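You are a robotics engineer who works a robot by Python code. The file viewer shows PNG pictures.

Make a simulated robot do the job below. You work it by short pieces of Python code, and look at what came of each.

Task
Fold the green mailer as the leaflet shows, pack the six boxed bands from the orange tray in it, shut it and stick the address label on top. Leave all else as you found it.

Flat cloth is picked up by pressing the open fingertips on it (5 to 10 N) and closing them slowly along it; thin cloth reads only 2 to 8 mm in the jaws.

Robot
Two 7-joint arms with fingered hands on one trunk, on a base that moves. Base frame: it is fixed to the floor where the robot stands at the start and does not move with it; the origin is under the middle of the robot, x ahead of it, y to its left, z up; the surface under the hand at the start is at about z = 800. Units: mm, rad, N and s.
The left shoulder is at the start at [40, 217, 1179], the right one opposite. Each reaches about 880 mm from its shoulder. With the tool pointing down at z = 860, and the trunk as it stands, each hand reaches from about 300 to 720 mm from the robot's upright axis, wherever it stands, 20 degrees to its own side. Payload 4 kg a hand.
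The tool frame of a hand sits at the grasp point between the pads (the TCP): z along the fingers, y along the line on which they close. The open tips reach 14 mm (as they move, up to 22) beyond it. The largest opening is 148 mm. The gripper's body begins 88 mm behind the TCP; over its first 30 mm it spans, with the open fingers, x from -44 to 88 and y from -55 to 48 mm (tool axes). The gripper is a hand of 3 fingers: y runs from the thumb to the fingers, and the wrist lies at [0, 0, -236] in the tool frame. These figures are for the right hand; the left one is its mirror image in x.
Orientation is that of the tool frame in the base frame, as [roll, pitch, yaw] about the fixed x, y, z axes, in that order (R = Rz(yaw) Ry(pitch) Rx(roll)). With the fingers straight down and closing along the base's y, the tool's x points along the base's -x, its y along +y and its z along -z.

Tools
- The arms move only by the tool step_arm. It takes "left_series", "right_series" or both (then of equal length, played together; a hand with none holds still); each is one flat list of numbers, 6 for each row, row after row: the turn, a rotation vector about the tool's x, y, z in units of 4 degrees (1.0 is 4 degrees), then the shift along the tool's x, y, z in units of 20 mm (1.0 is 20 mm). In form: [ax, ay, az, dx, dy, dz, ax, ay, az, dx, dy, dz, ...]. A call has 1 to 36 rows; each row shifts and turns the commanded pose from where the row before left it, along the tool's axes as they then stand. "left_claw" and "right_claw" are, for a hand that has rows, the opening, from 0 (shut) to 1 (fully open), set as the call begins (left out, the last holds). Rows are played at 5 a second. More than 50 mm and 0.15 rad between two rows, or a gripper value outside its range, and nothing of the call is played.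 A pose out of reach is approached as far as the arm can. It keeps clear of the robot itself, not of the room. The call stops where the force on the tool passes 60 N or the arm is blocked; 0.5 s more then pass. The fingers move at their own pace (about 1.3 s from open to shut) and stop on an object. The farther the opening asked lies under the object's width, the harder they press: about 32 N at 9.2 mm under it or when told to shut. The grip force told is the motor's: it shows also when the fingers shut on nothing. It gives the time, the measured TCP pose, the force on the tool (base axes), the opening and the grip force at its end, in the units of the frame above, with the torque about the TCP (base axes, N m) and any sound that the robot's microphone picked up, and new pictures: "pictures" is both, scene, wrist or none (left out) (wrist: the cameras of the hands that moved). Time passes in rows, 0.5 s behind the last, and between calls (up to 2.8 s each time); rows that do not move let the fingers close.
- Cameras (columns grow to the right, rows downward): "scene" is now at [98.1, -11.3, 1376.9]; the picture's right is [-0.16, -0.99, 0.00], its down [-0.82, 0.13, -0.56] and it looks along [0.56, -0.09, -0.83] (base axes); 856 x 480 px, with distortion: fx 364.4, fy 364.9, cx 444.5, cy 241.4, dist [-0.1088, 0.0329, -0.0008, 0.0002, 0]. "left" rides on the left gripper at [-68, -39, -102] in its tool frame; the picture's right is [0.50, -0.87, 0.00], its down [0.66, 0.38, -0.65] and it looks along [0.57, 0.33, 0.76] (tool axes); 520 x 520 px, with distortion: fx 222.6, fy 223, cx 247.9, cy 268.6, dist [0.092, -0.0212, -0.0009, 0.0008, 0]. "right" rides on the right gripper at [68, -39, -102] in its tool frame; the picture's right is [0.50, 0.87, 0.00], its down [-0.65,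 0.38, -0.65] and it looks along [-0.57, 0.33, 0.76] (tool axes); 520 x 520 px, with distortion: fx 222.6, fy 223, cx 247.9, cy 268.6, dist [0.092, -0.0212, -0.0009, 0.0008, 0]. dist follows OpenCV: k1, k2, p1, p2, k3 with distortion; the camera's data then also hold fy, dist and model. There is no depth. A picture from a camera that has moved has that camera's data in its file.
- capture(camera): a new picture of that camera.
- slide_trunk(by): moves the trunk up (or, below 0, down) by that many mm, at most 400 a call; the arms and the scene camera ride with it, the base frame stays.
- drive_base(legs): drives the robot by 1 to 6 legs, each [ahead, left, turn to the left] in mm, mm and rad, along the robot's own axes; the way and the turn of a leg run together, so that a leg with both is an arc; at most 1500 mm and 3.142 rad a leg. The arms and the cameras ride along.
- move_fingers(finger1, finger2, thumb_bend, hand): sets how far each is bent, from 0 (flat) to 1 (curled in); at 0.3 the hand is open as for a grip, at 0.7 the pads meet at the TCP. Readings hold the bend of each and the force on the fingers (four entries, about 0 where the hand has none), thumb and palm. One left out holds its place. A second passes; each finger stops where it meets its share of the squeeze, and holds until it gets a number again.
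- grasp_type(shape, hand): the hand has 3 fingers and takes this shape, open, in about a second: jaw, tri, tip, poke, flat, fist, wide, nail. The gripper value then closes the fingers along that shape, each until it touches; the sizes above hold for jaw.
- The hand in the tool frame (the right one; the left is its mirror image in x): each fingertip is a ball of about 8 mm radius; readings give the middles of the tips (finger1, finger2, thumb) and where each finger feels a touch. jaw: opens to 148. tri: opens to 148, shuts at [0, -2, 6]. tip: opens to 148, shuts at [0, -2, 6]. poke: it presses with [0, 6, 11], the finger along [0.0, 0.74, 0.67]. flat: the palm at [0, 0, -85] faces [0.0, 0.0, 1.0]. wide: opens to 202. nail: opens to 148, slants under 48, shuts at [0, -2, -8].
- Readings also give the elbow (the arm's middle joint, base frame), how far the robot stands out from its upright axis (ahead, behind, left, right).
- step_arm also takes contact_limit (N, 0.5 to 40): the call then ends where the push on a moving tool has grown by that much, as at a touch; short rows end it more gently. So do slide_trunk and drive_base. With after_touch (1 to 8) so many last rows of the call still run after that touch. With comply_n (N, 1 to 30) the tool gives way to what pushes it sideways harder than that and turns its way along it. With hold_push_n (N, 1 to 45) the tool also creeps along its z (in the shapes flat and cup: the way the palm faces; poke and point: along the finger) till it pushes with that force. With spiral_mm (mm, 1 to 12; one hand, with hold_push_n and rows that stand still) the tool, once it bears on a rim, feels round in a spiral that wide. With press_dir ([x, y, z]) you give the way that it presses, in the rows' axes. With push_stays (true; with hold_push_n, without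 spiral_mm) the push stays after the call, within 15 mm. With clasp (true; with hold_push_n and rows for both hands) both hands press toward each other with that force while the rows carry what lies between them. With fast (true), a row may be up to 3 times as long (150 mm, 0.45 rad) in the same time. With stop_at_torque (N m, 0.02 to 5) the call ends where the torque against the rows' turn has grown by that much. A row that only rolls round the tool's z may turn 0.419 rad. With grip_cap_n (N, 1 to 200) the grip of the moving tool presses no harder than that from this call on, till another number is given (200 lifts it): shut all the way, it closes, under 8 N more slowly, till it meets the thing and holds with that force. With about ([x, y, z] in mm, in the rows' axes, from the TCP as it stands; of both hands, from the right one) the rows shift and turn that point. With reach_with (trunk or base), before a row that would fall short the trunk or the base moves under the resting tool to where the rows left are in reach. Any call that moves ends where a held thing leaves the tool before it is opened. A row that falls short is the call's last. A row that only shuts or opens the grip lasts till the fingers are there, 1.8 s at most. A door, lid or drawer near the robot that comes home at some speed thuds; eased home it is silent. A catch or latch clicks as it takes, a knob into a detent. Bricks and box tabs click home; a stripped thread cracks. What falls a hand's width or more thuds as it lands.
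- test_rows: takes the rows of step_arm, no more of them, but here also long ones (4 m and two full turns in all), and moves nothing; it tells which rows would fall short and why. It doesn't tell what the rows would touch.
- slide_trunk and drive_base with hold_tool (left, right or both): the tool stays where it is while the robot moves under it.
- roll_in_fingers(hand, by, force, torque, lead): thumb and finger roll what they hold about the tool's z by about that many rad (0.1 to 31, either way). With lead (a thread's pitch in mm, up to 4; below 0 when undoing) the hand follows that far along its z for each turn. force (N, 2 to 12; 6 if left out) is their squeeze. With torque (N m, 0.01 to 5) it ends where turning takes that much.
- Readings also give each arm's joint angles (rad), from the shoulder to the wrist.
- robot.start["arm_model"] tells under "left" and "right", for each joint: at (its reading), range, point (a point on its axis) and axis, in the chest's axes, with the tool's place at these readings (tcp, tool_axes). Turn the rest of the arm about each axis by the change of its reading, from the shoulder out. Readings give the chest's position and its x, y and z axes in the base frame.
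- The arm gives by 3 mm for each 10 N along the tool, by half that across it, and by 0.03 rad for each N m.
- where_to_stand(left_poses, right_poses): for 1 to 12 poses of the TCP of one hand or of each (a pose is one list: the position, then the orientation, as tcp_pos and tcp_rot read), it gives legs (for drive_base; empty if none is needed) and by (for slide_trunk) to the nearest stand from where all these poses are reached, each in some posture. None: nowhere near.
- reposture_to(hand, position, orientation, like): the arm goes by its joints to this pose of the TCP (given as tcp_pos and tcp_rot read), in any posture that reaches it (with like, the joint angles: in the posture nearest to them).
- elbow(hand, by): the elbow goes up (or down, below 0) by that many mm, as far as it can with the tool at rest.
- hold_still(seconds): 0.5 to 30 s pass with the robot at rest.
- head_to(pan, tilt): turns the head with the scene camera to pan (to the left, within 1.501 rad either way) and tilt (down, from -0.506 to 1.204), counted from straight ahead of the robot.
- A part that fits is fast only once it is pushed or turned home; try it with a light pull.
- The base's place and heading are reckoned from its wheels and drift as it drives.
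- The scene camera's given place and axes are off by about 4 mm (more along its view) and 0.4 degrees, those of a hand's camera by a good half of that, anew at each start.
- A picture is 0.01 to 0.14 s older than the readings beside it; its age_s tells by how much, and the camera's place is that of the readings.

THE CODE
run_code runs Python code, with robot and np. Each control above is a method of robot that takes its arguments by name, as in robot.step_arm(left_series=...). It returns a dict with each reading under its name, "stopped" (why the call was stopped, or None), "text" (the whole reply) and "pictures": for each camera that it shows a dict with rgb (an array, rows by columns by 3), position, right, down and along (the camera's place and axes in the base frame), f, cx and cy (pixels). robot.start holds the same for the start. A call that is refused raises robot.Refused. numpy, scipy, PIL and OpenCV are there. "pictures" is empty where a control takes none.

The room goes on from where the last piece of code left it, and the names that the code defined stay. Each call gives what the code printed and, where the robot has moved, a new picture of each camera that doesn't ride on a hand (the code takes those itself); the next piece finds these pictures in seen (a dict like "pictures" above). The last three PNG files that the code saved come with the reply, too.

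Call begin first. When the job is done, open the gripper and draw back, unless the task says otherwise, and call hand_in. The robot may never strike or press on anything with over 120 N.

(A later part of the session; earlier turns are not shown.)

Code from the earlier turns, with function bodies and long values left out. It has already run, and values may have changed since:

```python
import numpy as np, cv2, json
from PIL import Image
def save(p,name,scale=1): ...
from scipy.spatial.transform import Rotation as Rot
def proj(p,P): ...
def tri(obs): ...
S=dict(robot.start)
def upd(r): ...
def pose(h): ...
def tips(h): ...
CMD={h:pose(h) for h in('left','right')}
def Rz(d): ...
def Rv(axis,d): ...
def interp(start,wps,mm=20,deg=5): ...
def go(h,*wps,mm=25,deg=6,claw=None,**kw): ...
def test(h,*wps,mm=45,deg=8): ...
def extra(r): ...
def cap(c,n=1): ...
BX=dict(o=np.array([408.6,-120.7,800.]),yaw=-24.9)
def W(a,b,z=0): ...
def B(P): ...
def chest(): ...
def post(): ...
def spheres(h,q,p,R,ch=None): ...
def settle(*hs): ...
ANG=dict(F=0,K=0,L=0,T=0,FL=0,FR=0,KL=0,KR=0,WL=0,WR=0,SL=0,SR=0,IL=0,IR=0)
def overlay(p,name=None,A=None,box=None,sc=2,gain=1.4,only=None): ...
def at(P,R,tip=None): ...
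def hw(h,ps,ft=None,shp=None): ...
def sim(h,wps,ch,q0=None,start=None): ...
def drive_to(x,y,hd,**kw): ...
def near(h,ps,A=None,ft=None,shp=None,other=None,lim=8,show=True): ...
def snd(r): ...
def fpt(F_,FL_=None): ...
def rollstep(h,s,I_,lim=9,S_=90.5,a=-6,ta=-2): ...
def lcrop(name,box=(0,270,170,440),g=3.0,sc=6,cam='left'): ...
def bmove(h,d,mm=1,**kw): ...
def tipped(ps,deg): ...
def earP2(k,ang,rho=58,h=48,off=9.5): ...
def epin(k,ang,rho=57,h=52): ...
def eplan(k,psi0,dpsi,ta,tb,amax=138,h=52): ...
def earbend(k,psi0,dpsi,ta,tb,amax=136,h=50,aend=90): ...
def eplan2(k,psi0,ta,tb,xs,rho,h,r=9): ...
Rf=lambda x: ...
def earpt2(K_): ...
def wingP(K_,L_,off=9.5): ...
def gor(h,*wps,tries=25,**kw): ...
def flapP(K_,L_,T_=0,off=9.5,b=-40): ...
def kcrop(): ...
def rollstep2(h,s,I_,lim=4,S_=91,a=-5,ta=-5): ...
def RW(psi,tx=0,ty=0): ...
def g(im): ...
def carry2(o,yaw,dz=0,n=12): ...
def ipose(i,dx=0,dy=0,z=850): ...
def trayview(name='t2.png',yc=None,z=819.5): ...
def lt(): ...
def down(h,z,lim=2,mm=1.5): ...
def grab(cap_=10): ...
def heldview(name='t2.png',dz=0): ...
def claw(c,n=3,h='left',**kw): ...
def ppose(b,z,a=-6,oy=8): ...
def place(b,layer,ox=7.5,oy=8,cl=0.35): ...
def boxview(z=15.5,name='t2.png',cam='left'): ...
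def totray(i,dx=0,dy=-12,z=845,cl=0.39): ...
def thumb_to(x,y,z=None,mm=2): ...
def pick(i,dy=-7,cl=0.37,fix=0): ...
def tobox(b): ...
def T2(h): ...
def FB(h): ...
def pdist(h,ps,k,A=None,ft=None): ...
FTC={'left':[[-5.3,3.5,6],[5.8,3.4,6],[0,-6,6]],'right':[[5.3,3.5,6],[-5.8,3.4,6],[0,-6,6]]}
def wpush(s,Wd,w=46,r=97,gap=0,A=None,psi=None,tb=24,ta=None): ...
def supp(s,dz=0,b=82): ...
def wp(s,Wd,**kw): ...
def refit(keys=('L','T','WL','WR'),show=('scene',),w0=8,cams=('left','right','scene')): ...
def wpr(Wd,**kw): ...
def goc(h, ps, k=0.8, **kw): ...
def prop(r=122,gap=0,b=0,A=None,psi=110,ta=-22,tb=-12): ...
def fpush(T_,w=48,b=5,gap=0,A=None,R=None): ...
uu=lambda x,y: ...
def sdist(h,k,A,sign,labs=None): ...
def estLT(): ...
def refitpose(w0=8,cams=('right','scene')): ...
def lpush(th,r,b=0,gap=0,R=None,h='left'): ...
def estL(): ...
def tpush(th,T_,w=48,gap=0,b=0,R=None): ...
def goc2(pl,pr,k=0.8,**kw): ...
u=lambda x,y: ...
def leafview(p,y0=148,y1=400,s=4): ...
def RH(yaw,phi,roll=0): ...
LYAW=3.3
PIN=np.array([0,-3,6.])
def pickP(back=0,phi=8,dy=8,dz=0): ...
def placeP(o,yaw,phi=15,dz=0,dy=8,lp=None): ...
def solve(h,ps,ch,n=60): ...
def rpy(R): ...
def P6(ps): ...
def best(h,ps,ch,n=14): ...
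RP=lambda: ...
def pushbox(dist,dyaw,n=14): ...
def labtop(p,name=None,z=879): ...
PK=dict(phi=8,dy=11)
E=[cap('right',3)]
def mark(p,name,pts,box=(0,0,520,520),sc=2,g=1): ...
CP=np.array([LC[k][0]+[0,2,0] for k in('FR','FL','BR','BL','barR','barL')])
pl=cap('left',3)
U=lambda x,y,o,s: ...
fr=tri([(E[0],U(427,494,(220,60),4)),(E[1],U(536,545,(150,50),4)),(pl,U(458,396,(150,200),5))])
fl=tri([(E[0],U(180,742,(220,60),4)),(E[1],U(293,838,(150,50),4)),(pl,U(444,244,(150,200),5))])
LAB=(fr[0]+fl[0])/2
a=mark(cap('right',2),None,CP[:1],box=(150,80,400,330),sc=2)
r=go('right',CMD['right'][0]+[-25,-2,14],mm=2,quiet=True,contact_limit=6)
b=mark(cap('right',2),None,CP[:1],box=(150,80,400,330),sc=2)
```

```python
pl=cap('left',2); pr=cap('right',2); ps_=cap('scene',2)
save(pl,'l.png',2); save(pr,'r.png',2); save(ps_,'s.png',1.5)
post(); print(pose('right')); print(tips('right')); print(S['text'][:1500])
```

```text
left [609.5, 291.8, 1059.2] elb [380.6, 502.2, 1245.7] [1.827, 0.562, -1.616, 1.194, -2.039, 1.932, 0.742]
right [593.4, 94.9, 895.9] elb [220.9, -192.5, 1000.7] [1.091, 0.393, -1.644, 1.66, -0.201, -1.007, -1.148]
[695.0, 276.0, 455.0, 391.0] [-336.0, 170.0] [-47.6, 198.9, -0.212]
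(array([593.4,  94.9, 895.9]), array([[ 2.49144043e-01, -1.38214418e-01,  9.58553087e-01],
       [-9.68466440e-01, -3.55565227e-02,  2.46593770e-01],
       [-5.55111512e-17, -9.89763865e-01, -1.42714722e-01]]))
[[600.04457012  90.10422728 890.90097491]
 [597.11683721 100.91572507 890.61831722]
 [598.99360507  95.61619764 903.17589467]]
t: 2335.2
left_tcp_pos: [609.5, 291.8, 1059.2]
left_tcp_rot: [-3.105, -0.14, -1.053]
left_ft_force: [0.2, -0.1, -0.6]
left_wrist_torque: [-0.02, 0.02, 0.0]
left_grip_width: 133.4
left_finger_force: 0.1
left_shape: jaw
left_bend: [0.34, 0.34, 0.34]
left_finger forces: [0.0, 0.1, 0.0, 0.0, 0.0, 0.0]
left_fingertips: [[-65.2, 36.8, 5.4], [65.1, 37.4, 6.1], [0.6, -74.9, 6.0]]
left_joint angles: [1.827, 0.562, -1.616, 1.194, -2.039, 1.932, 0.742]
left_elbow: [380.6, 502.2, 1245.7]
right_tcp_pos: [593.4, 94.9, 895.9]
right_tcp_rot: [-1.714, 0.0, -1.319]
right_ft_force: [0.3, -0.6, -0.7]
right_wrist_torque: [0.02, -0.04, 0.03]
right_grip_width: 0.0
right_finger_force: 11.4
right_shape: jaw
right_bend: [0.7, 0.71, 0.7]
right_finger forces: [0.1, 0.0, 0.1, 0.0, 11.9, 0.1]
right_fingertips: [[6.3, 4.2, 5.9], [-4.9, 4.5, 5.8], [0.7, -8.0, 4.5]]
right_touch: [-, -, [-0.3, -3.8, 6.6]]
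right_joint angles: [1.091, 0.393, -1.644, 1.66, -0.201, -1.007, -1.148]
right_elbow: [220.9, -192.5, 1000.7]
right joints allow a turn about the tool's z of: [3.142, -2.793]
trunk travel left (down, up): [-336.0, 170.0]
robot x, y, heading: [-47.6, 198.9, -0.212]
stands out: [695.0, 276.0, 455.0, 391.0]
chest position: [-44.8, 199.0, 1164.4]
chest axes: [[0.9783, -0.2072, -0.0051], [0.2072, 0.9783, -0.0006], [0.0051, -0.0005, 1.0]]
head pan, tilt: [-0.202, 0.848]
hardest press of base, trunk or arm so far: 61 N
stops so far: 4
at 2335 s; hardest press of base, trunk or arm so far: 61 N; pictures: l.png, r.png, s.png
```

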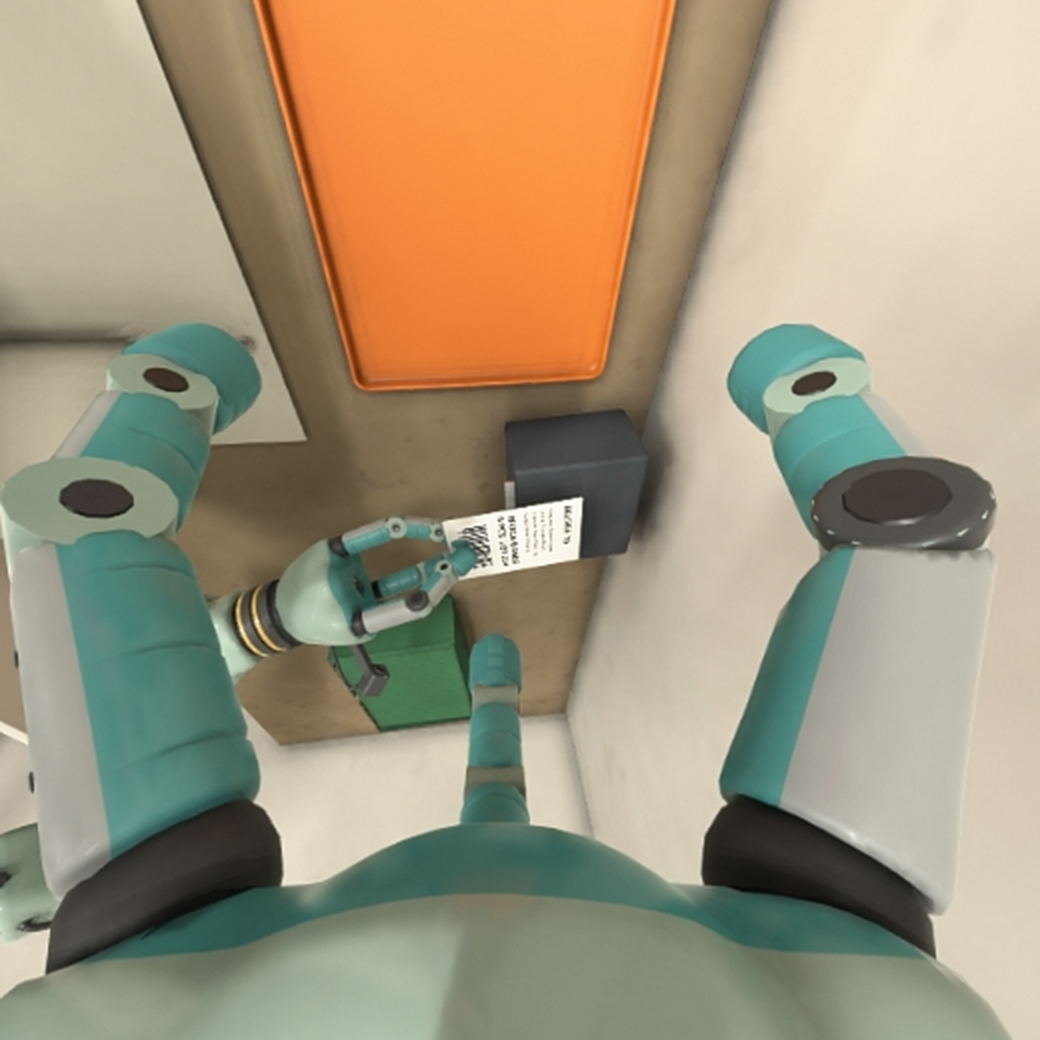

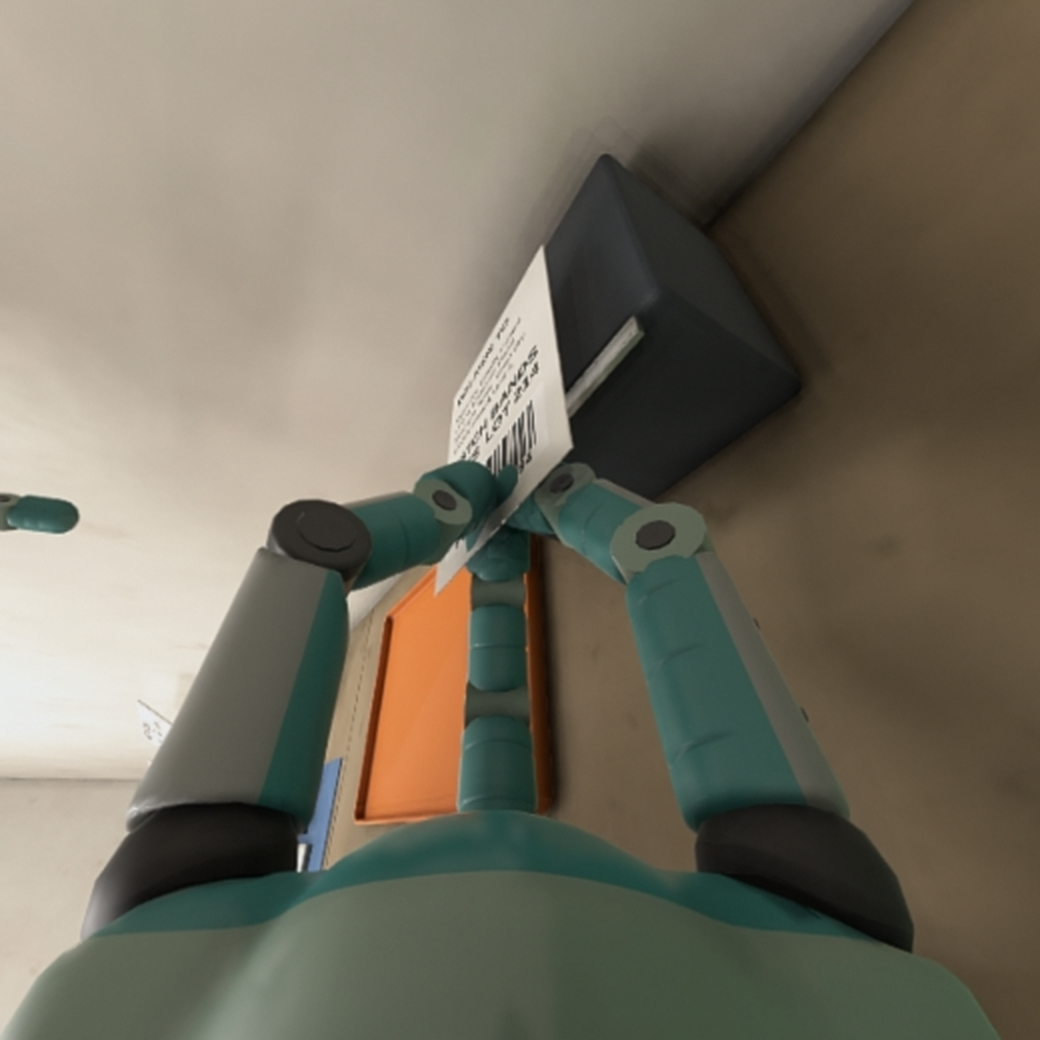

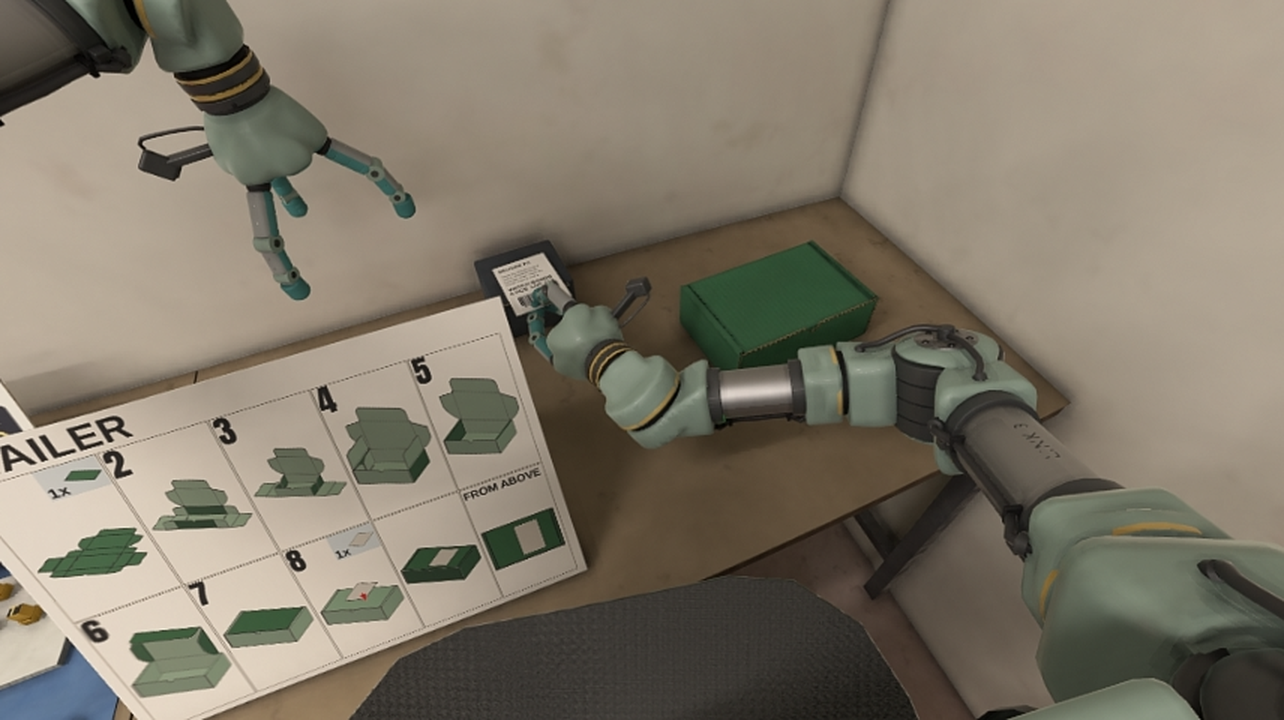

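```python
def gcrop(p,box,sc,name,g=1.0,step=10):
    im=cv2.resize(np.clip(p['rgb'][box[1]:box[3],box[0]:box[2]]*g,0,255).astype(np.uint8),None,fx=sc,fy=sc,interpolation=cv2.INTER_CUBIC)
    for x in range((box[0]//step+1)*step,box[2],step):
        X=int((x-box[0]+.5)*sc); cv2.line(im,(X,0),(X,8),(255,255,0),1); cv2.putText(im,str(x),(X-12,22),0,.4,(255,255,0),1)
    for y in range((box[1]//step+1)*step,box[3],step):
        Y=int((y-box[1]+.5)*sc); cv2.line(im,(0,Y),(8,Y),(255,255,0),1); cv2.putText(im,str(y),(10,Y+4),0,.4,(255,255,0),1)
    Image.fromarray(im).save(name); return im
gcrop(pl,(205,230,305,305),9,'l.png'); gcrop(pr,(200,110,310,310),5,'r.png'); gcrop(ps_,(315,155,395,225),11,'s.png')
```

```text
at 2335 s; hardest press of base, trunk or arm so far: 61 N; pictures: l.png, r.png, s.png
```

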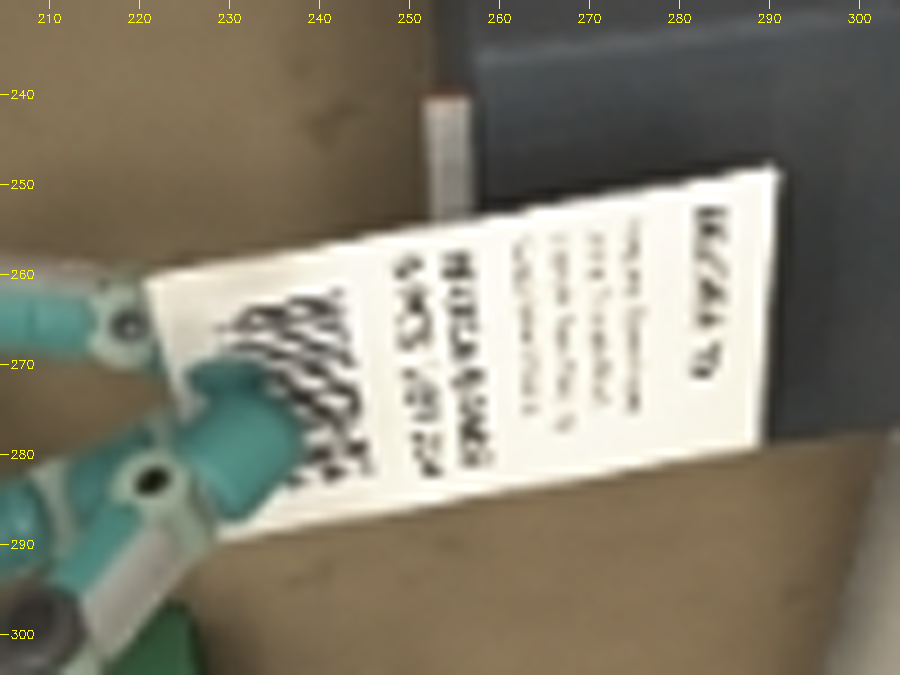

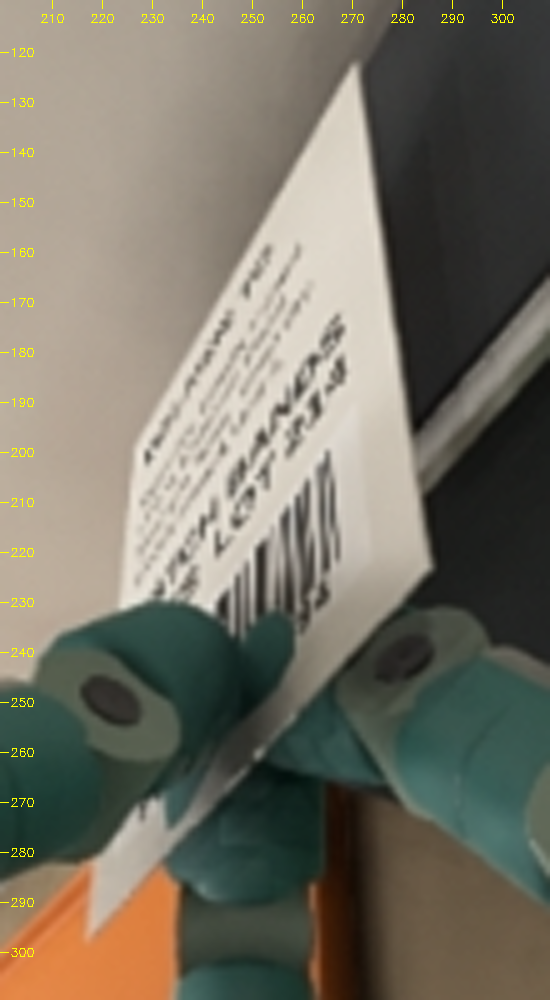

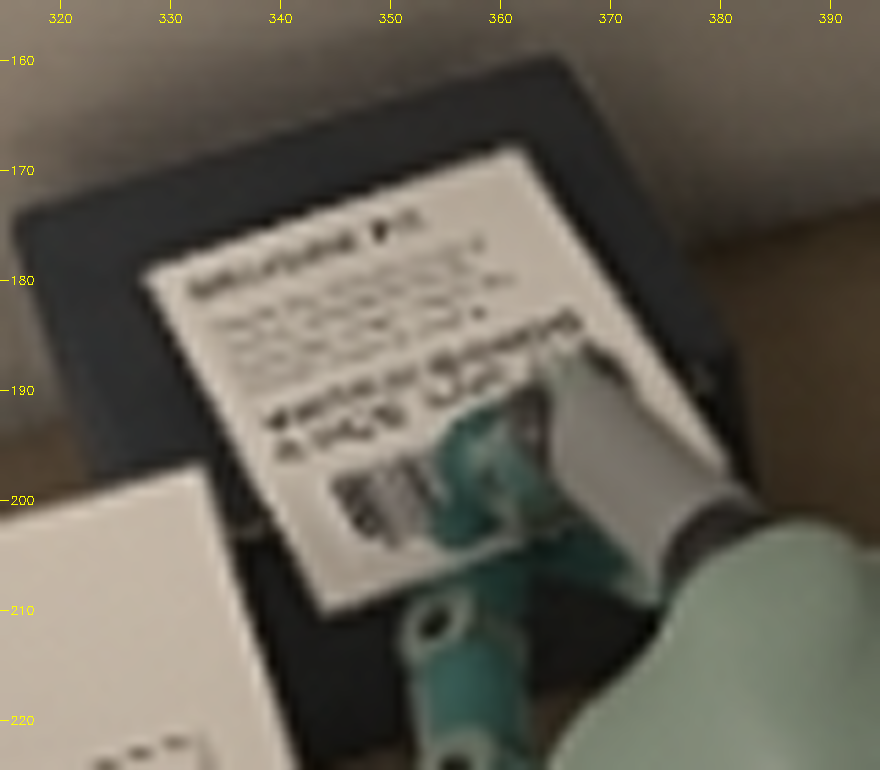

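```python
from scipy.optimize import least_squares
def c2(box,sc,x,y): return np.array([box[0]+x/sc-.5,box[1]+y/sc-.5])
bl=(205,230);br=(200,110);bs=(315,155)
obs={'FL':[(pl,c2(bl,9,779,166)),(pr,c2(br,5,134,447)),(ps_,c2(bs,11,139,275))],
     'FR':[(pl,c2(bl,9,762,446)),(pr,c2(br,5,358,58)),(ps_,c2(bs,11,519,146))],
     'NL':[(pl,c2(bl,9,143,278)),(pr,c2(br,5,86,943)),(ps_,c2(bs,11,324,617))],
     'NR':[(pr,c2(br,5,434,570))]}
for k,o in obs.items():
    if len(o)>1: print(k,tri(o))
LC={'FL':[55.75,37.5,0],'FR':[55.75,-37.5,0],'NL':[-55.75,37.5,0],'NR':[-55.75,-37.5,0]}
def labfit(obs,x0):
    def f(x):
        R=Rot.from_euler('xyz',x[3:],degrees=True).as_matrix()
        return np.concatenate([proj(p,x[:3]+R@LC[k])[0]-uv for k,o in obs.items() for p,uv in o])
    r=least_squares(f,x0); print(np.round(r.x,1),'rms',np.sqrt(np.mean(r.fun**2)).round(2)); return r.x[:3],Rot.from_euler('xyz',r.x[3:],degrees=True).as_matrix()
lc,lR=labfit(obs,[640,100,897,0,0,7])
lc2,lR2=labfit({k:[x for x in o if x[0] is pr] for k,o in obs.items()},[640,100,897,0,0,7])
p,R=pose('right')
for c_,R_ in((lc,lR),(lc2,lR2)): print('tool frame',R.T@(c_-p),'grip in label',R_.T@(p+R@PIN-c_))
```

```text
FL (array([696.37076091, 143.94240141, 893.14291368]), [array([-0.2, -0.6]), array([-0. ,  0.7]), array([ 0.4, -0.7])])
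FR (array([703.61392155,  67.54664209, 893.79704141]), [array([-0.3, -0.4]), array([ 0. , -0.3]), array([ 0. , -0.4])])
NL (array([582.73072779, 133.02559192, 898.39204911]), [array([-0.6, -0.8]), array([ 0., -0.]), array([ 0.3, -0.7])])
[ 6.424e+02  1.004e+02  8.962e+02 -2.000e-01  1.900e+00  4.600e+00] rms 0.78
[ 6.408e+02  9.910e+01  8.969e+02 -4.000e-01  2.200e+00  4.500e+00] rms 0.06
tool frame [ 6.88622516 -7.27747653 48.22950087] grip in label [-42.99708621  -0.43494081   0.33022768]
tool frame [ 7.69788068 -7.67584407 46.31952744] grip in label [-41.30597245   0.62532817  -0.45911073]
at 2335 s; hardest press of base, trunk or arm so far: 61 N; pictures: none, as the robot has not moved
```

```python
LT=(R.T@(lc2-p),R.T@lR2)
ZL=873.5
def labP(lp,dz=0,a=56.75,b=-19,dyaw=0,roll=0):
    Rl=Rz(BX['yaw']+dyaw)@Rv([0,1,0],lp)@Rv([1,0,0],roll)
    far=W(a,b); far[2]=ZL+dz; c=far-Rl@[55.75,0,0]
    Rt=Rl@LT[1].T
    return (c-Rt@LT[0],Rt)
print(BX,ANG)
for lp in (8,10,12,14,16,20):
    ps=labP(lp); print(lp,np.round(B(ps[0]),1),end=' '); near('right',ps,lim=25)
# stance search
def chs(x,y,hd,z): return (np.array([x+3*np.cos(np.radians(hd)),y+3*np.sin(np.radians(hd)),z]),Rz(hd))
psR=labP(12)
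far=W(48,-19); far[2]=ZL+10
Lc=[at(far,RW(psi,tx,ty),[0,0,6]) for psi,tx,ty in[(90,-20,35),(90,-30,30),(90,-15,20)]]
print(Lc[0][1][:,2])
for (x,y,hd) in [(-47.6,198.9,-12),(-47.6,198.9,-25),(-47.6,120,-25),(-47.6,120,-12),(-47.6,60,-12),(-47.6,60,-25),(-20,100,-30),(-80,40,-20),(-80,0,-10)]:
    for z in (1165,1260):
        ch=chs(x,y,hd,z); o,sc=best('right',psR,ch,8)
        sL=[]
        for l in Lc:
            o2,sc2=best('left',l,ch,4); sL.append(round(sc2(o2[0])) if o2 else None)
        print(x,y,hd,z,'R',(round(sc(o[0])),np.round(o[0][0],2),np.round(o[0][1])) if o else None,'L',sL)
```

```text
{'o': array([ 513.66991255, -215.42825695,  800.        ]), 'yaw': np.float64(4.820202118526419)} {'F': np.float64(88.45168940302872), 'K': 90, 'L': 90, 'T': 88, 'FL': 90, 'FR': 90, 'KL': 90, 'KR': 90, 'WL': 95, 'WR': 92, 'SL': 89, 'SR': 89, 'IL': 180, 'IR': 180, 'P': 0, 'Q': 0}
8 [-45.9 -19.5  85.1] {'1m-F': -6, '1m-L': -5, '1m-T': -5, '1p-F': -4, '2m-L': -3, '2m-T': -3, '1d-L': -2, '1T-L': -1, '2d-L': -1, '2T-L': -1, '2m-F': 0, '1p-L': 4, '1p-T': 4, '2d-T': 5, '2p-F': 8, '1d-T': 8, 'tT-L': 10, '2d-F': 12, 'td-L': 14, '1d-F': 15, '2p-L': 15, '2p-T': 15, '2T-T': 19, '1T-T': 21, 'tm-L': 24}
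10 [-45.4 -19.5  88.7] {'1m-F': -2, '1p-F': -1, '1m-L': -1, '1m-T': -1, '1T-L': 2, '1d-L': 2, '2m-L': 2, '2m-T': 2, '2d-L': 3, '2T-L': 3, '2m-F': 4, '1p-L': 5, '1p-T': 5, '2d-T': 8, '2p-F': 10, '1d-T': 10, '2d-F': 14, 'tT-L': 14, '1d-F': 17, '2p-L': 17, '2p-T': 17, 'td-L': 18, '2T-T': 21, '1T-T': 22}
12 [-44.8 -19.5  92.2] {'1p-F': 3, '1m-F': 3, '1m-L': 4, '1m-T': 4, '1T-L': 5, '1d-L': 5, '2d-L': 6, '2T-L': 6, '2m-L': 6, '2m-T': 6, '2m-F': 8, '1p-L': 8, '1p-T': 8, '2d-T': 11, '2p-F': 12, '1d-T': 13, '2d-F': 16, 'tT-L': 17, '1d-F': 19, '2p-L': 19, '2p-T': 19, 'td-L': 21, '2T-T': 22, '1T-T': 24}
14 [-44.1 -19.5  95.7] {'1p-F': 7, '1m-F': 7, '1m-L': 8, '1m-T': 8, '1T-L': 9, '1d-L': 9, '2d-L': 10, '2T-L': 10, '2m-L': 10, '1p-L': 11, '1p-T': 11, '2m-T': 11, '2m-F': 12, '2d-T': 15, '2p-F': 16, '1d-T': 16, '2d-F': 19, 'tT-L': 20, '1d-F': 21, '2p-L': 21, '2p-T': 21, 'td-L': 24, '2T-T': 25}
16 [-43.3 -19.5  99.2] {'1p-F': 11, '1m-F': 12, '1T-L': 12, '1d-L': 12, '1m-L': 12, '1m-T': 12, '2T-L': 13, '2d-L': 14, '2m-L': 14, '1p-L': 15, '1p-T': 15, '2m-T': 15, '2m-F': 16, '2d-T': 18, '2p-F': 19, '1d-T': 19, '2d-F': 22, '1d-F': 24, 'tT-L': 24, '2p-L': 24, '2p-T': 24}
20 [-41.2 -19.5 106.2] {'1T-L': 19, '1d-L': 19, '1p-F': 20, '2T-L': 20, '1m-L': 20, '1m-F': 21, '2d-L': 21, '1m-T': 21, '2m-L': 22, '1p-L': 23, '1p-T': 23, '2m-T': 24, '2m-F': 25}
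[ 0.32097214 -0.56170125 -0.76254088]
-47.6 198.9 -12 1165 R (94, array([ 1.33,  1.17, -1.94,  1.76,  1.91,  0.35,  2.51]), array([  32., -373., 1117.])) L [None, None, None]
-47.6 198.9 -12 1260 R (94, array([ 0.78,  1.05, -1.42,  1.52, -1.59, -0.28, -0.16]), array([  27., -348., 1118.])) L [None, None, None]
-47.6 198.9 -25 1165 R (94, array([ 1.12,  0.88, -1.53,  1.57, -0.07, -0.04, -1.72]), array([  -5., -348., 1055.])) L [21, None, None]
-47.6 198.9 -25 1260 R (94, array([ 0.89,  0.76, -1.41,  1.33,  0.46,  0.14, -2.51]), array([   3., -316., 1086.])) L [None, None, None]
-47.6 120 -25 1165 R (91, array([ 0.96,  0.8 , -1.34,  1.76,  0.3 , -0.35, -2.06]), array([   2., -407., 1013.])) L [17, 9, 59]
-47.6 120 -25 1260 R (94, array([ 0.46,  0.53, -0.7 ,  1.53, -2.19,  0.42, -0.46]), array([ -25., -314.,  980.])) L [30, 21, 43]
-47.6 120 -12 1165 R (78, array([ 0.55,  1.03, -0.9 ,  1.94,  0.32, -0.43, -2.1 ]), array([   5., -420.,  998.])) L [24, 27, None]
-47.6 120 -12 1260 R (94, array([ 0.12,  0.53, -0.19,  1.71, -2.28,  0.59, -0.6 ]), array([ -25., -290.,  949.])) L [None, None, None]
-47.6 60 -12 1165 R (11, array([ 1.25,  0.99, -1.87,  2.04, -0.26, -0.77, -1.06]), array([  89., -487., 1087.])) L [62, -5, 30]
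-47.6 60 -12 1260 R (84, array([ 0.33,  0.76, -0.79,  1.81,  0.1 , -0.4 , -2.19]), array([   3., -414., 1004.])) L [62, None, None]
-47.6 60 -25 1165 R (45, array([ 0.96,  0.72, -1.39,  1.87,  0.17, -0.55, -1.83]), array([  25., -453., 1003.])) L [-8, -7, 23]
-47.6 60 -25 1260 R (77, array([ 0.78,  0.63, -1.36,  1.63, -0.25, -0.36, -1.67]), array([  17., -421., 1045.])) L [58, 74, 75]
-20 100 -30 1165 R (42, array([ 1.25,  0.72, -1.79,  1.82,  2.65,  0.44,  1.65]), array([  34., -435., 1068.])) L [-24, -9, 84]
-20 100 -30 1260 R (94, array([ 0.95,  0.65, -1.61,  1.59, -0.67, -0.3 , -1.15]), array([  23., -403., 1081.])) L [35, 46, 46]
-80 40 -20 1165 R (23, array([ 1.12,  0.73, -1.62,  1.85, -0.04, -0.63, -1.44]), array([  52., -475., 1040.])) L [None, -2, 28]
-80 40 -20 1260 R (59, array([ 0.24, -0.11,  0.09,  1.62,  1.06, -1.07,  2.56]), array([   4., -182.,  916.])) L [27, 69, None]
-80 0 -10 1165 R (66, array([ 0.37,  0.6 , -0.58,  2.03,  0.5 , -0.88, -2.4 ]), array([  22., -432.,  886.])) L [80, 15, None]
-80 0 -10 1260 R (82, array([ 0.24,  0.51, -0.57,  1.79,  0.35, -0.56, -2.59]), array([  -6., -399.,  951.])) L [73, None, 35]
at 2335 s; hardest press of base, trunk or arm so far: 61 N; pictures: none, as the robot has not moved
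```

```python
import linecache,re
ks=[k for k in linecache.cache if not k.endswith('.py') or 'piece' in k or 'code' in k]
print(len(ks),ks[:3],ks[-3:])
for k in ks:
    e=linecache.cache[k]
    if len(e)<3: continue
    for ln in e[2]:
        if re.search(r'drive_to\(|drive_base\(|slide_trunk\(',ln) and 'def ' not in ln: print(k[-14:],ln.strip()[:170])
```

```text
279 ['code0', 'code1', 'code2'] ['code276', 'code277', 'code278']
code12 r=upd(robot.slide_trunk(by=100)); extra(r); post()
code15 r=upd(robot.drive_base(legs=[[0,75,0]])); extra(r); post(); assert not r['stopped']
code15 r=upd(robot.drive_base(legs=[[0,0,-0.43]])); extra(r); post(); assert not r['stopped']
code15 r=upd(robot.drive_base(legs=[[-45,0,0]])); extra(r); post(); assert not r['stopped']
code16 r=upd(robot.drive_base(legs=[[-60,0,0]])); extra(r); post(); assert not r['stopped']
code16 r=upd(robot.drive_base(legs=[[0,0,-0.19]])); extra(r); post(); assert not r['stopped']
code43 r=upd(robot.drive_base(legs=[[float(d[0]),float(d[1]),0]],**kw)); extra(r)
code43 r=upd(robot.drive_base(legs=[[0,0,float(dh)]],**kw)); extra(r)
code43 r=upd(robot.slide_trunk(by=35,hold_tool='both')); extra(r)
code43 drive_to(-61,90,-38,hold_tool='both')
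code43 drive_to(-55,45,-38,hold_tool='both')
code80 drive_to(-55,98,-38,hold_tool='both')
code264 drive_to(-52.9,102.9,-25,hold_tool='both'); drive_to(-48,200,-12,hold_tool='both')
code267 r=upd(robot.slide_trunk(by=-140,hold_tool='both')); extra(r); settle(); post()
at 2335 s; hardest press of base, trunk or arm so far: 61 N; pictures: none, as the robot has not moved
```

```python
def ride(h,ch):
    c0=chest(); p,R=pose(h); return (ch[0]+ch[1]@c0[1].T@(p-c0[0]),ch[1]@c0[1].T@R)
def labpt(a,b,lp,off=0):
    # point over the label (a along from far edge at 56.75)
    P=W(a,b); P[2]=ZL+(56.75-a)*np.tan(np.radians(lp))+off; return P
for (x,y,hd,z) in [(-53,100,-25,1260),(-53,100,-30,1260),(-53,100,-30,1220),(-53,70,-25,1260),(-53,70,-30,1260),(-53,70,-30,1300)]:
    ch=chs(x,y,hd,z); sR=ride('right',ch); sL=ride('left',ch)
    o,q=sim('right',[labP(13,40),labP(13)],ch,q0=S['right_joint angles'],start=sR)
    print((x,y,hd,z),'R start',np.round(sR[0]),o,np.round(q,2))
    for psi,tx,ty in[(120,-10,15),(120,-15,25),(90,-15,20),(90,-5,20),(150,-10,25),(60,-10,25)]:
        l=at(labpt(46,-19,13,9),RW(psi,tx,ty),[0,0,6]); l1=(l[0]+[0,20,90],l[1])
        o,ql=sim('left',[l1,l],ch,q0=S['left_joint angles'],start=sL)
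        s1=spheres('left',ql,*l,ch); s2=spheres('right',q,*labP(13),ch)
        d=(np.linalg.norm(s1[:,None,:3]-s2[None,:,:3],axis=2)-s1[:,3:]-s2[:,3]).min()
        print('   ',(psi,tx,ty),o,'arms',round(d),near('left',l,ft=FTC['left'],other=hw('right',labP(13)),lim=40,show=False).get('2p-OTHER'),np.round(ql,2))
```

```text
(-53, 100, -25, 1260) R start [ 549. -147.  995.] {'rwall': (57, 4), 'ik': (50, 6)} [ 0.99  0.68 -1.64  1.56 -0.65 -0.33 -1.08]
    (120, -10, 15) {'ik': (22, 14), 'q4': (28, 14)} arms 92 None [ 1.3  -0.22 -1.42  0.28 -2.17  1.25  1.12]
    (120, -15, 25) {'leaf': (20, 14), 'ik': (50, 14)} arms 89 None [ 1.22  0.03 -1.39  0.81 -2.35  1.11  1.47]
    (90, -15, 20) {'leaf': (49, 14), 'ik': (50, 14), 'q4': (69, 14)} arms 86 37 [ 1.27 -0.04 -1.5   0.69 -2.27  1.15  0.92]
    (90, -5, 20) {'ik': (4, 14), 'q4': (35, 13)} arms 104 None [ 1.29 -0.15 -1.37  0.35 -2.09  1.24  0.54]
    (150, -10, 25) {'leaf': (29, 13), 'ik': (50, 14), 'q4': (67, 14)} arms 98 None [ 1.21 -0.02 -1.29  0.67 -2.28  1.17  1.8 ]
    (60, -10, 25) {'leaf': (40, 14), 'ik': (50, 14), 'q4': (67, 14)} arms 98 27 [ 1.27 -0.01 -1.48  0.67 -2.09  1.09  0.29]
(-53, 100, -30, 1260) R start [ 525. -199.  995.] {'rwall': (69, 3), 'ik': (50, 5)} [ 1.01  0.57 -1.64  1.48 -0.65 -0.26 -1.13]
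    (120, -10, 15) {'leaf': (64, 11), 'ik': (50, 12), 'q4': (61, 12)} arms 92 None [ 1.29  0.   -1.45  0.61 -2.24  1.3   1.31]
    (120, -15, 25) {'leaf': (7, 12), 'ik': (50, 12)} arms 89 None [ 1.21  0.18 -1.4   0.98 -2.4   1.14  1.58]
    (90, -15, 20) {'leaf': (34, 12), 'ik': (50, 12)} arms 86 37 [ 1.27  0.12 -1.51  0.89 -2.32  1.18  1.05]
    (90, -5, 20) {'leaf': (56, 11), 'ik': (50, 12), 'q4': (59, 12)} arms 104 None [ 1.29  0.04 -1.44  0.59 -2.07  1.25  0.7 ]
    (150, -10, 25) {'leaf': (9, 12), 'ik': (50, 12)} arms 98 None [ 1.19  0.15 -1.3   0.87 -2.33  1.2   1.93]
    (60, -10, 25) {'leaf': (26, 12), 'ik': (50, 12)} arms 98 27 [ 1.26  0.16 -1.49  0.87 -2.14  1.09  0.44]
(-53, 100, -30, 1220) R start [ 525. -199.  955.] {'rwall': (58, 2), 'ik': (50, 4)} [ 1.13  0.61 -1.72  1.59 -0.44 -0.33 -1.21]
    (120, -10, 15) {'leaf': (43, 12), 'ik': (46, 9)} arms 92 None [ 1.36  0.05 -1.47  0.72 -2.24  1.38  1.35]
    (120, -15, 25) {'leaf': (-11, 11), 'ik': (46, 8)} arms 89 None [ 1.27  0.21 -1.4   1.06 -2.39  1.22  1.6 ]
    (90, -15, 20) {'leaf': (16, 12), 'ik': (46, 9)} arms 86 37 [ 1.34  0.15 -1.52  0.97 -2.31  1.25  1.06]
    (90, -5, 20) {'leaf': (33, 11), 'ik': (46, 8)} arms 104 None [ 1.35  0.08 -1.45  0.7  -2.08  1.32  0.75]
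    (150, -10, 25) {'leaf': (-12, 11), 'ik': (46, 8)} arms 98 None [ 1.25  0.18 -1.31  0.95 -2.33  1.28  1.96]
    (60, -10, 25) {'leaf': (8, 11), 'ik': (46, 8)} arms 98 27 [ 1.33  0.19 -1.5   0.95 -2.15  1.16  0.46]
(-53, 70, -25, 1260) R start [ 549. -177.  995.] {'rwall': (34, 3), 'ik': (50, 5)} [ 1.02  0.64 -1.7   1.61 -0.54 -0.45 -1.11]
    (120, -10, 15) {'leaf': (66, 12), 'ik': (50, 13), 'q4': (64, 13)} arms 92 None [ 1.29 -0.03 -1.46  0.64 -2.24  1.3   1.29]
    (120, -15, 25) {'leaf': (8, 13), 'ik': (50, 13)} arms 89 None [ 1.2   0.14 -1.4   0.99 -2.39  1.14  1.54]
    (90, -15, 20) {'leaf': (35, 13), 'ik': (50, 13)} arms 86 37 [ 1.27  0.09 -1.52  0.91 -2.31  1.18  1.01]
    (90, -5, 20) {'leaf': (59, 12), 'ik': (50, 13), 'q4': (60, 13)} arms 104 None [ 1.29 -0.   -1.45  0.6  -2.07  1.25  0.66]
    (150, -10, 25) {'leaf': (12, 13), 'ik': (50, 13)} arms 98 None [ 1.19  0.11 -1.31  0.88 -2.32  1.2   1.89]
    (60, -10, 25) {'leaf': (28, 13), 'ik': (50, 13)} arms 98 27 [ 1.26  0.12 -1.5   0.88 -2.13  1.1   0.39]
(-53, 70, -30, 1260) R start [ 525. -229.  995.] {'rwall': (46, 2), 'ik': (50, 4)} [ 1.04  0.54 -1.71  1.53 -0.55 -0.38 -1.14]
    (120, -10, 15) {'leaf': (50, 12), 'ik': (50, 12)} arms 92 None [ 1.28  0.14 -1.47  0.85 -2.29  1.33  1.41]
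    (120, -15, 25) {'leaf': (3, 12), 'ik': (50, 12)} arms 89 None [ 1.19  0.28 -1.4   1.13 -2.43  1.16  1.63]
    (90, -15, 20) {'leaf': (30, 12), 'ik': (50, 12)} arms 86 37 [ 1.27  0.23 -1.52  1.06 -2.36  1.2   1.11]
    (90, -5, 20) {'leaf': (42, 12), 'ik': (50, 12)} arms 104 None [ 1.27  0.18 -1.45  0.82 -2.11  1.26  0.81]
    (150, -10, 25) {'leaf': (1, 12), 'ik': (50, 12)} arms 98 None [ 1.17  0.26 -1.31  1.03 -2.35  1.22  1.99]
    (60, -10, 25) {'leaf': (24, 12), 'ik': (50, 12)} arms 98 27 [ 1.26  0.27 -1.51  1.03 -2.18  1.1   0.5 ]
(-53, 70, -30, 1300) R start [ 525. -229. 1035.] {'rwall': (60, 3), 'ik': (49, 3)} [ 0.92  0.5  -1.63  1.41 -0.8  -0.3  -1.03]
    (120, -10, 15) {'ik': (50, 13)} arms 92 None [ 1.22  0.09 -1.45  0.74 -2.28  1.25  1.38]
    (120, -15, 25) {'leaf': (22, 13), 'ik': (50, 13)} arms 89 None [ 1.13  0.25 -1.4   1.03 -2.43  1.08  1.61]
    (90, -15, 20) {'leaf': (48, 13), 'ik': (50, 13)} arms 86 37 [ 1.2   0.19 -1.52  0.96 -2.36  1.12  1.09]
    (90, -5, 20) {'leaf': (65, 13), 'ik': (50, 13)} arms 104 None [ 1.21  0.13 -1.44  0.7  -2.1   1.18  0.75]
    (150, -10, 25) {'leaf': (23, 13), 'ik': (50, 13)} arms 98 None [ 1.11  0.22 -1.29  0.93 -2.35  1.14  1.95]
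    (60, -10, 25) {'leaf': (43, 13), 'ik': (50, 13)} arms 98 27 [ 1.19  0.23 -1.5   0.93 -2.16  1.02  0.47]
at 2335 s; hardest press of base, trunk or arm so far: 61 N; pictures: none, as the robot has not moved
```

```python
r=upd(robot.slide_trunk(by=135)); extra(r); print(r['stopped']); settle(); post()
def labcheck(name='r.png'):
    pr=cap('right',1); p,R=pose('right'); c=p+R@LT[0]; Rl=R@LT[1]
    mark(pr,name,[c+Rl@np.array(v) for v in LC.values()],box=(150,80,370,330),sc=3)
    return pr
labcheck()
ch=chs(-53,78,-30,S['chest position'][2]); c0=chest()
for h in('left','right'):
    e=np.array(S[h+'_elbow']); print(h,np.round(ch[0]+ch[1]@c0[1].T@(e-c0[0])),np.round(ride(h,ch)[0]))
```

```text
None
left [610.9, 293.2, 1194.7] elb [377.4, 505.6, 1382.6] [1.829, 0.562, -1.616, 1.194, -2.039, 1.934, 0.742]
right [591.8, 94.1, 1031.3] elb [224.7, -197.4, 1140.7] [1.103, 0.394, -1.662, 1.665, -0.195, -1.018, -1.133]
[695.0, 276.0, 455.0, 392.0] [-471.0, 35.0] [-47.6, 198.9, -0.212]
left [ 444.  238. 1385.] [ 602.  -37. 1198.]
right [  83. -384. 1142.] [ 522. -221. 1035.]
at 2338 s; hardest press of base, trunk or arm so far: 61 N; pictures: scene, r.png
```

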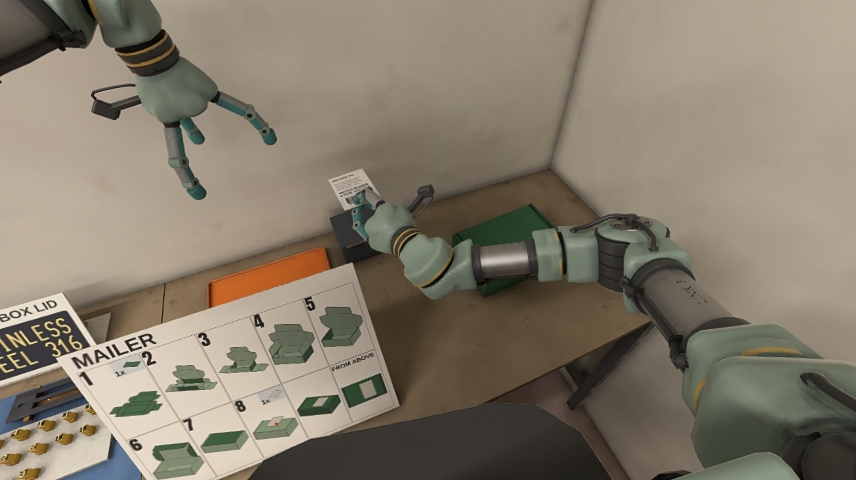

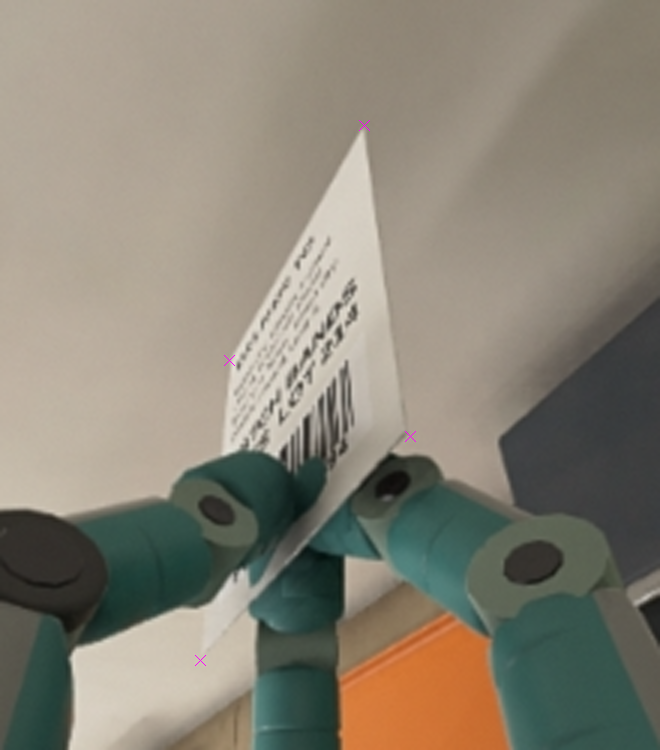

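```python
drive_to(-47.6,198.9,-25)
drive_to(-53,100,-30)
drive_to(-54,80,-30)
r=upd(robot.head_to(pan=0.05,tilt=0.85)); 
labcheck()
```

```text
left [614.7, 142.4, 1195.8] elb [434.5, 398.9, 1384.5] [1.829, 0.562, -1.616, 1.194, -2.039, 1.934, 0.74]
right [553.2, -47.3, 1030.2] elb [129.4, -244.9, 1138.6] [1.1, 0.391, -1.658, 1.667, -0.188, -1.03, -1.133]
[695.0, 276.0, 455.0, 391.0] [-469.0, 36.0] [-49.1, 201.1, -0.436]
left [602.8, -19.3, 1196.3] elb [449.8, 254.6, 1385.0] [1.831, 0.562, -1.616, 1.196, -2.039, 1.936, 0.74]
right [523.9, -202.4, 1032.2] elb [84.7, -362.2, 1139.4] [1.1, 0.391, -1.658, 1.667, -0.188, -1.03, -1.133]
[695.0, 276.0, 456.0, 391.0] [-469.0, 36.0] [-53.3, 100.7, -0.526]
left [600.9, -40.3, 1194.6] elb [446.6, 234.5, 1384.3] [1.831, 0.562, -1.616, 1.196, -2.039, 1.936, 0.74]
right [523.9, -223.8, 1030.9] elb [81.0, -381.4, 1138.2] [1.1, 0.391, -1.658, 1.667, -0.188, -1.03, -1.133]
[695.0, 276.0, 455.0, 391.0] [-469.0, 36.0] [-56.1, 77.9, -0.528]
at 2348 s; hardest press of base, trunk or arm so far: 61 N; pictures: scene, r.png
```

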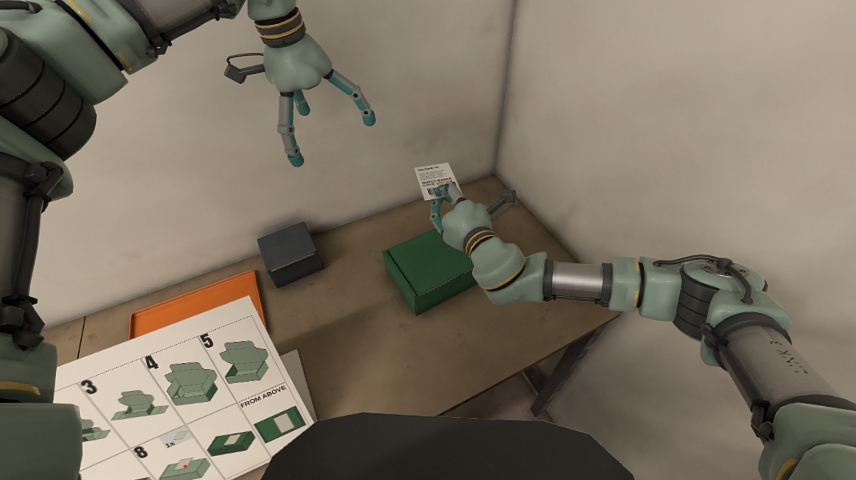

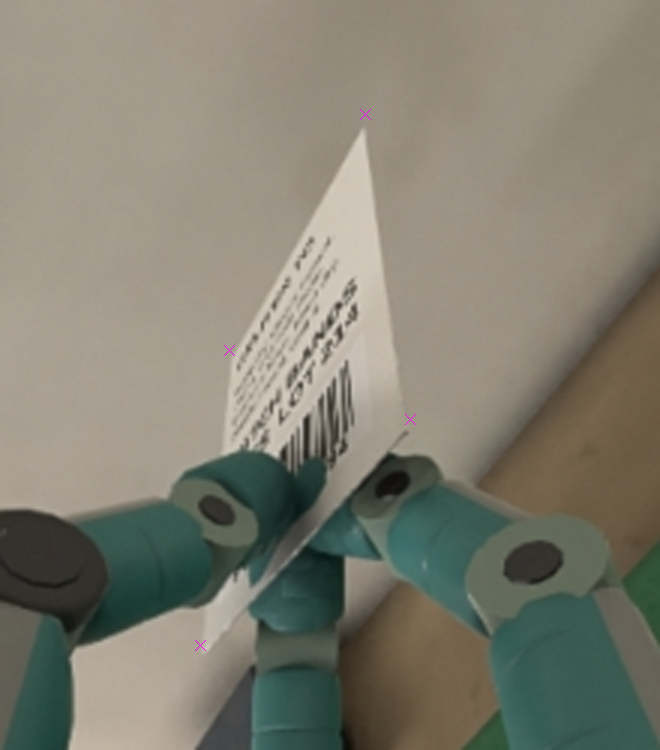

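```python
settle()
tg=labP(13,60)
print(sim('right',[tg,labP(13)],chest())); test('right',tg,labP(13))
ps_list=interp(CMD['right'],[tg],60,12)
for w in ps_list:
    go('right',w,mm=15,deg=3,quiet=True); print(S['right_elbow'],S['right_joint angles'],S['right_ft_force'])
    assert S['right_elbow'][1]>-440
RL=RW(110,-8,17)
l=at(labpt(46,-19,13,9),RL,[0,0,6]); l1=(l[0]+[0,60,130],l[1])
print(sim('left',[l1,l],chest())); test('left',l1,l)
```

```text
({'rwall': (58, 3), 'ik': (49, 5)}, array([ 0.91378542,  0.50577289, -1.59366933,  1.39854725, -0.82342211,
       -0.25933629, -1.03738795]))
TEST 5 every row is in reach
right fingertips at the last pose, as now bent (base frame): [[476.0, -243.0, 888.0], [474.0, -232.0, 889.0], [478.0, -237.0, 900.0]]
[57.5, -405.8, 1148.1] [1.122, 0.497, -1.742, 1.67, -0.309, -0.747, -1.133] [-0.9, 0.8, 0.4]
[33.1, -422.9, 1152.3] [1.122, 0.569, -1.773, 1.604, -0.492, -0.41, -1.126] [0.3, -0.3, 0.6]
({'leaf': (68, 11), 'ik': (50, 12), 'q4': (69, 12)}, array([ 1.22313731,  0.08693401, -1.44144117,  0.69427808, -2.2107295 ,
        1.22131353,  1.15745417]))
TEST 9 every row is in reach
left fingertips at the last pose, as now bent (base frame): [[506.0, -186.0, 863.0], [548.0, -302.0, 905.0], [632.0, -205.0, 887.0]]
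at 2351 s; hardest press of base, trunk or arm so far: 61 N; pictures: scene
```

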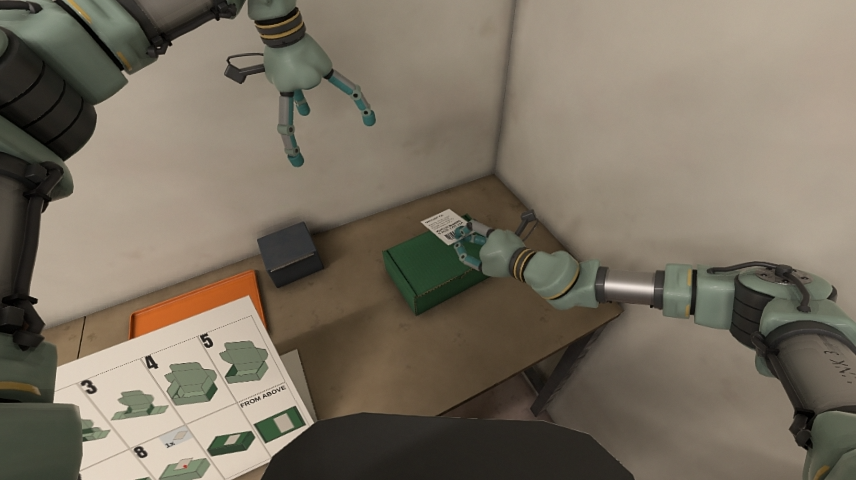

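```python
l1=(l[0]+[0,70,160],l[1]); near('left',l1,lim=40)
go('left',l1,mm=25,deg=5); settle(); post()
pl=cap('left',2); pr=cap('right',2); ps_=cap('scene',2)
overlay(pl,'l.png',sc=2); overlay(pr,'r.png',sc=2); overlay(ps_,'s.png',box=(360,180,560,330),sc=5)
```

```text
{}
l t=2353.6 p=[ 559.9 -159.7 1050.7] err=[-0.4 -1.   0. ] 0.2deg F=[-0.4, 0.0, 0.0] ff=[0.1, 0.0, 0.1, 0.0, 0.0, 0.0] w=133.4 elb=[449.2, 180.6, 1271.3]
left [560.0, -159.4, 1050.7] elb [449.2, 180.6, 1271.3] [1.48, 0.429, -1.473, 1.316, -2.213, 1.534, 1.319]
right [469.4, -240.6, 952.5] elb [38.0, -421.8, 1153.1] [1.122, 0.571, -1.772, 1.606, -0.492, -0.412, -1.126]
[714.0, 276.0, 413.0, 462.0] [-469.0, 36.0] [-56.1, 77.9, -0.528]
at 2354 s; hardest press of base, trunk or arm so far: 61 N; pictures: scene, l.png, r.png, s.png
```

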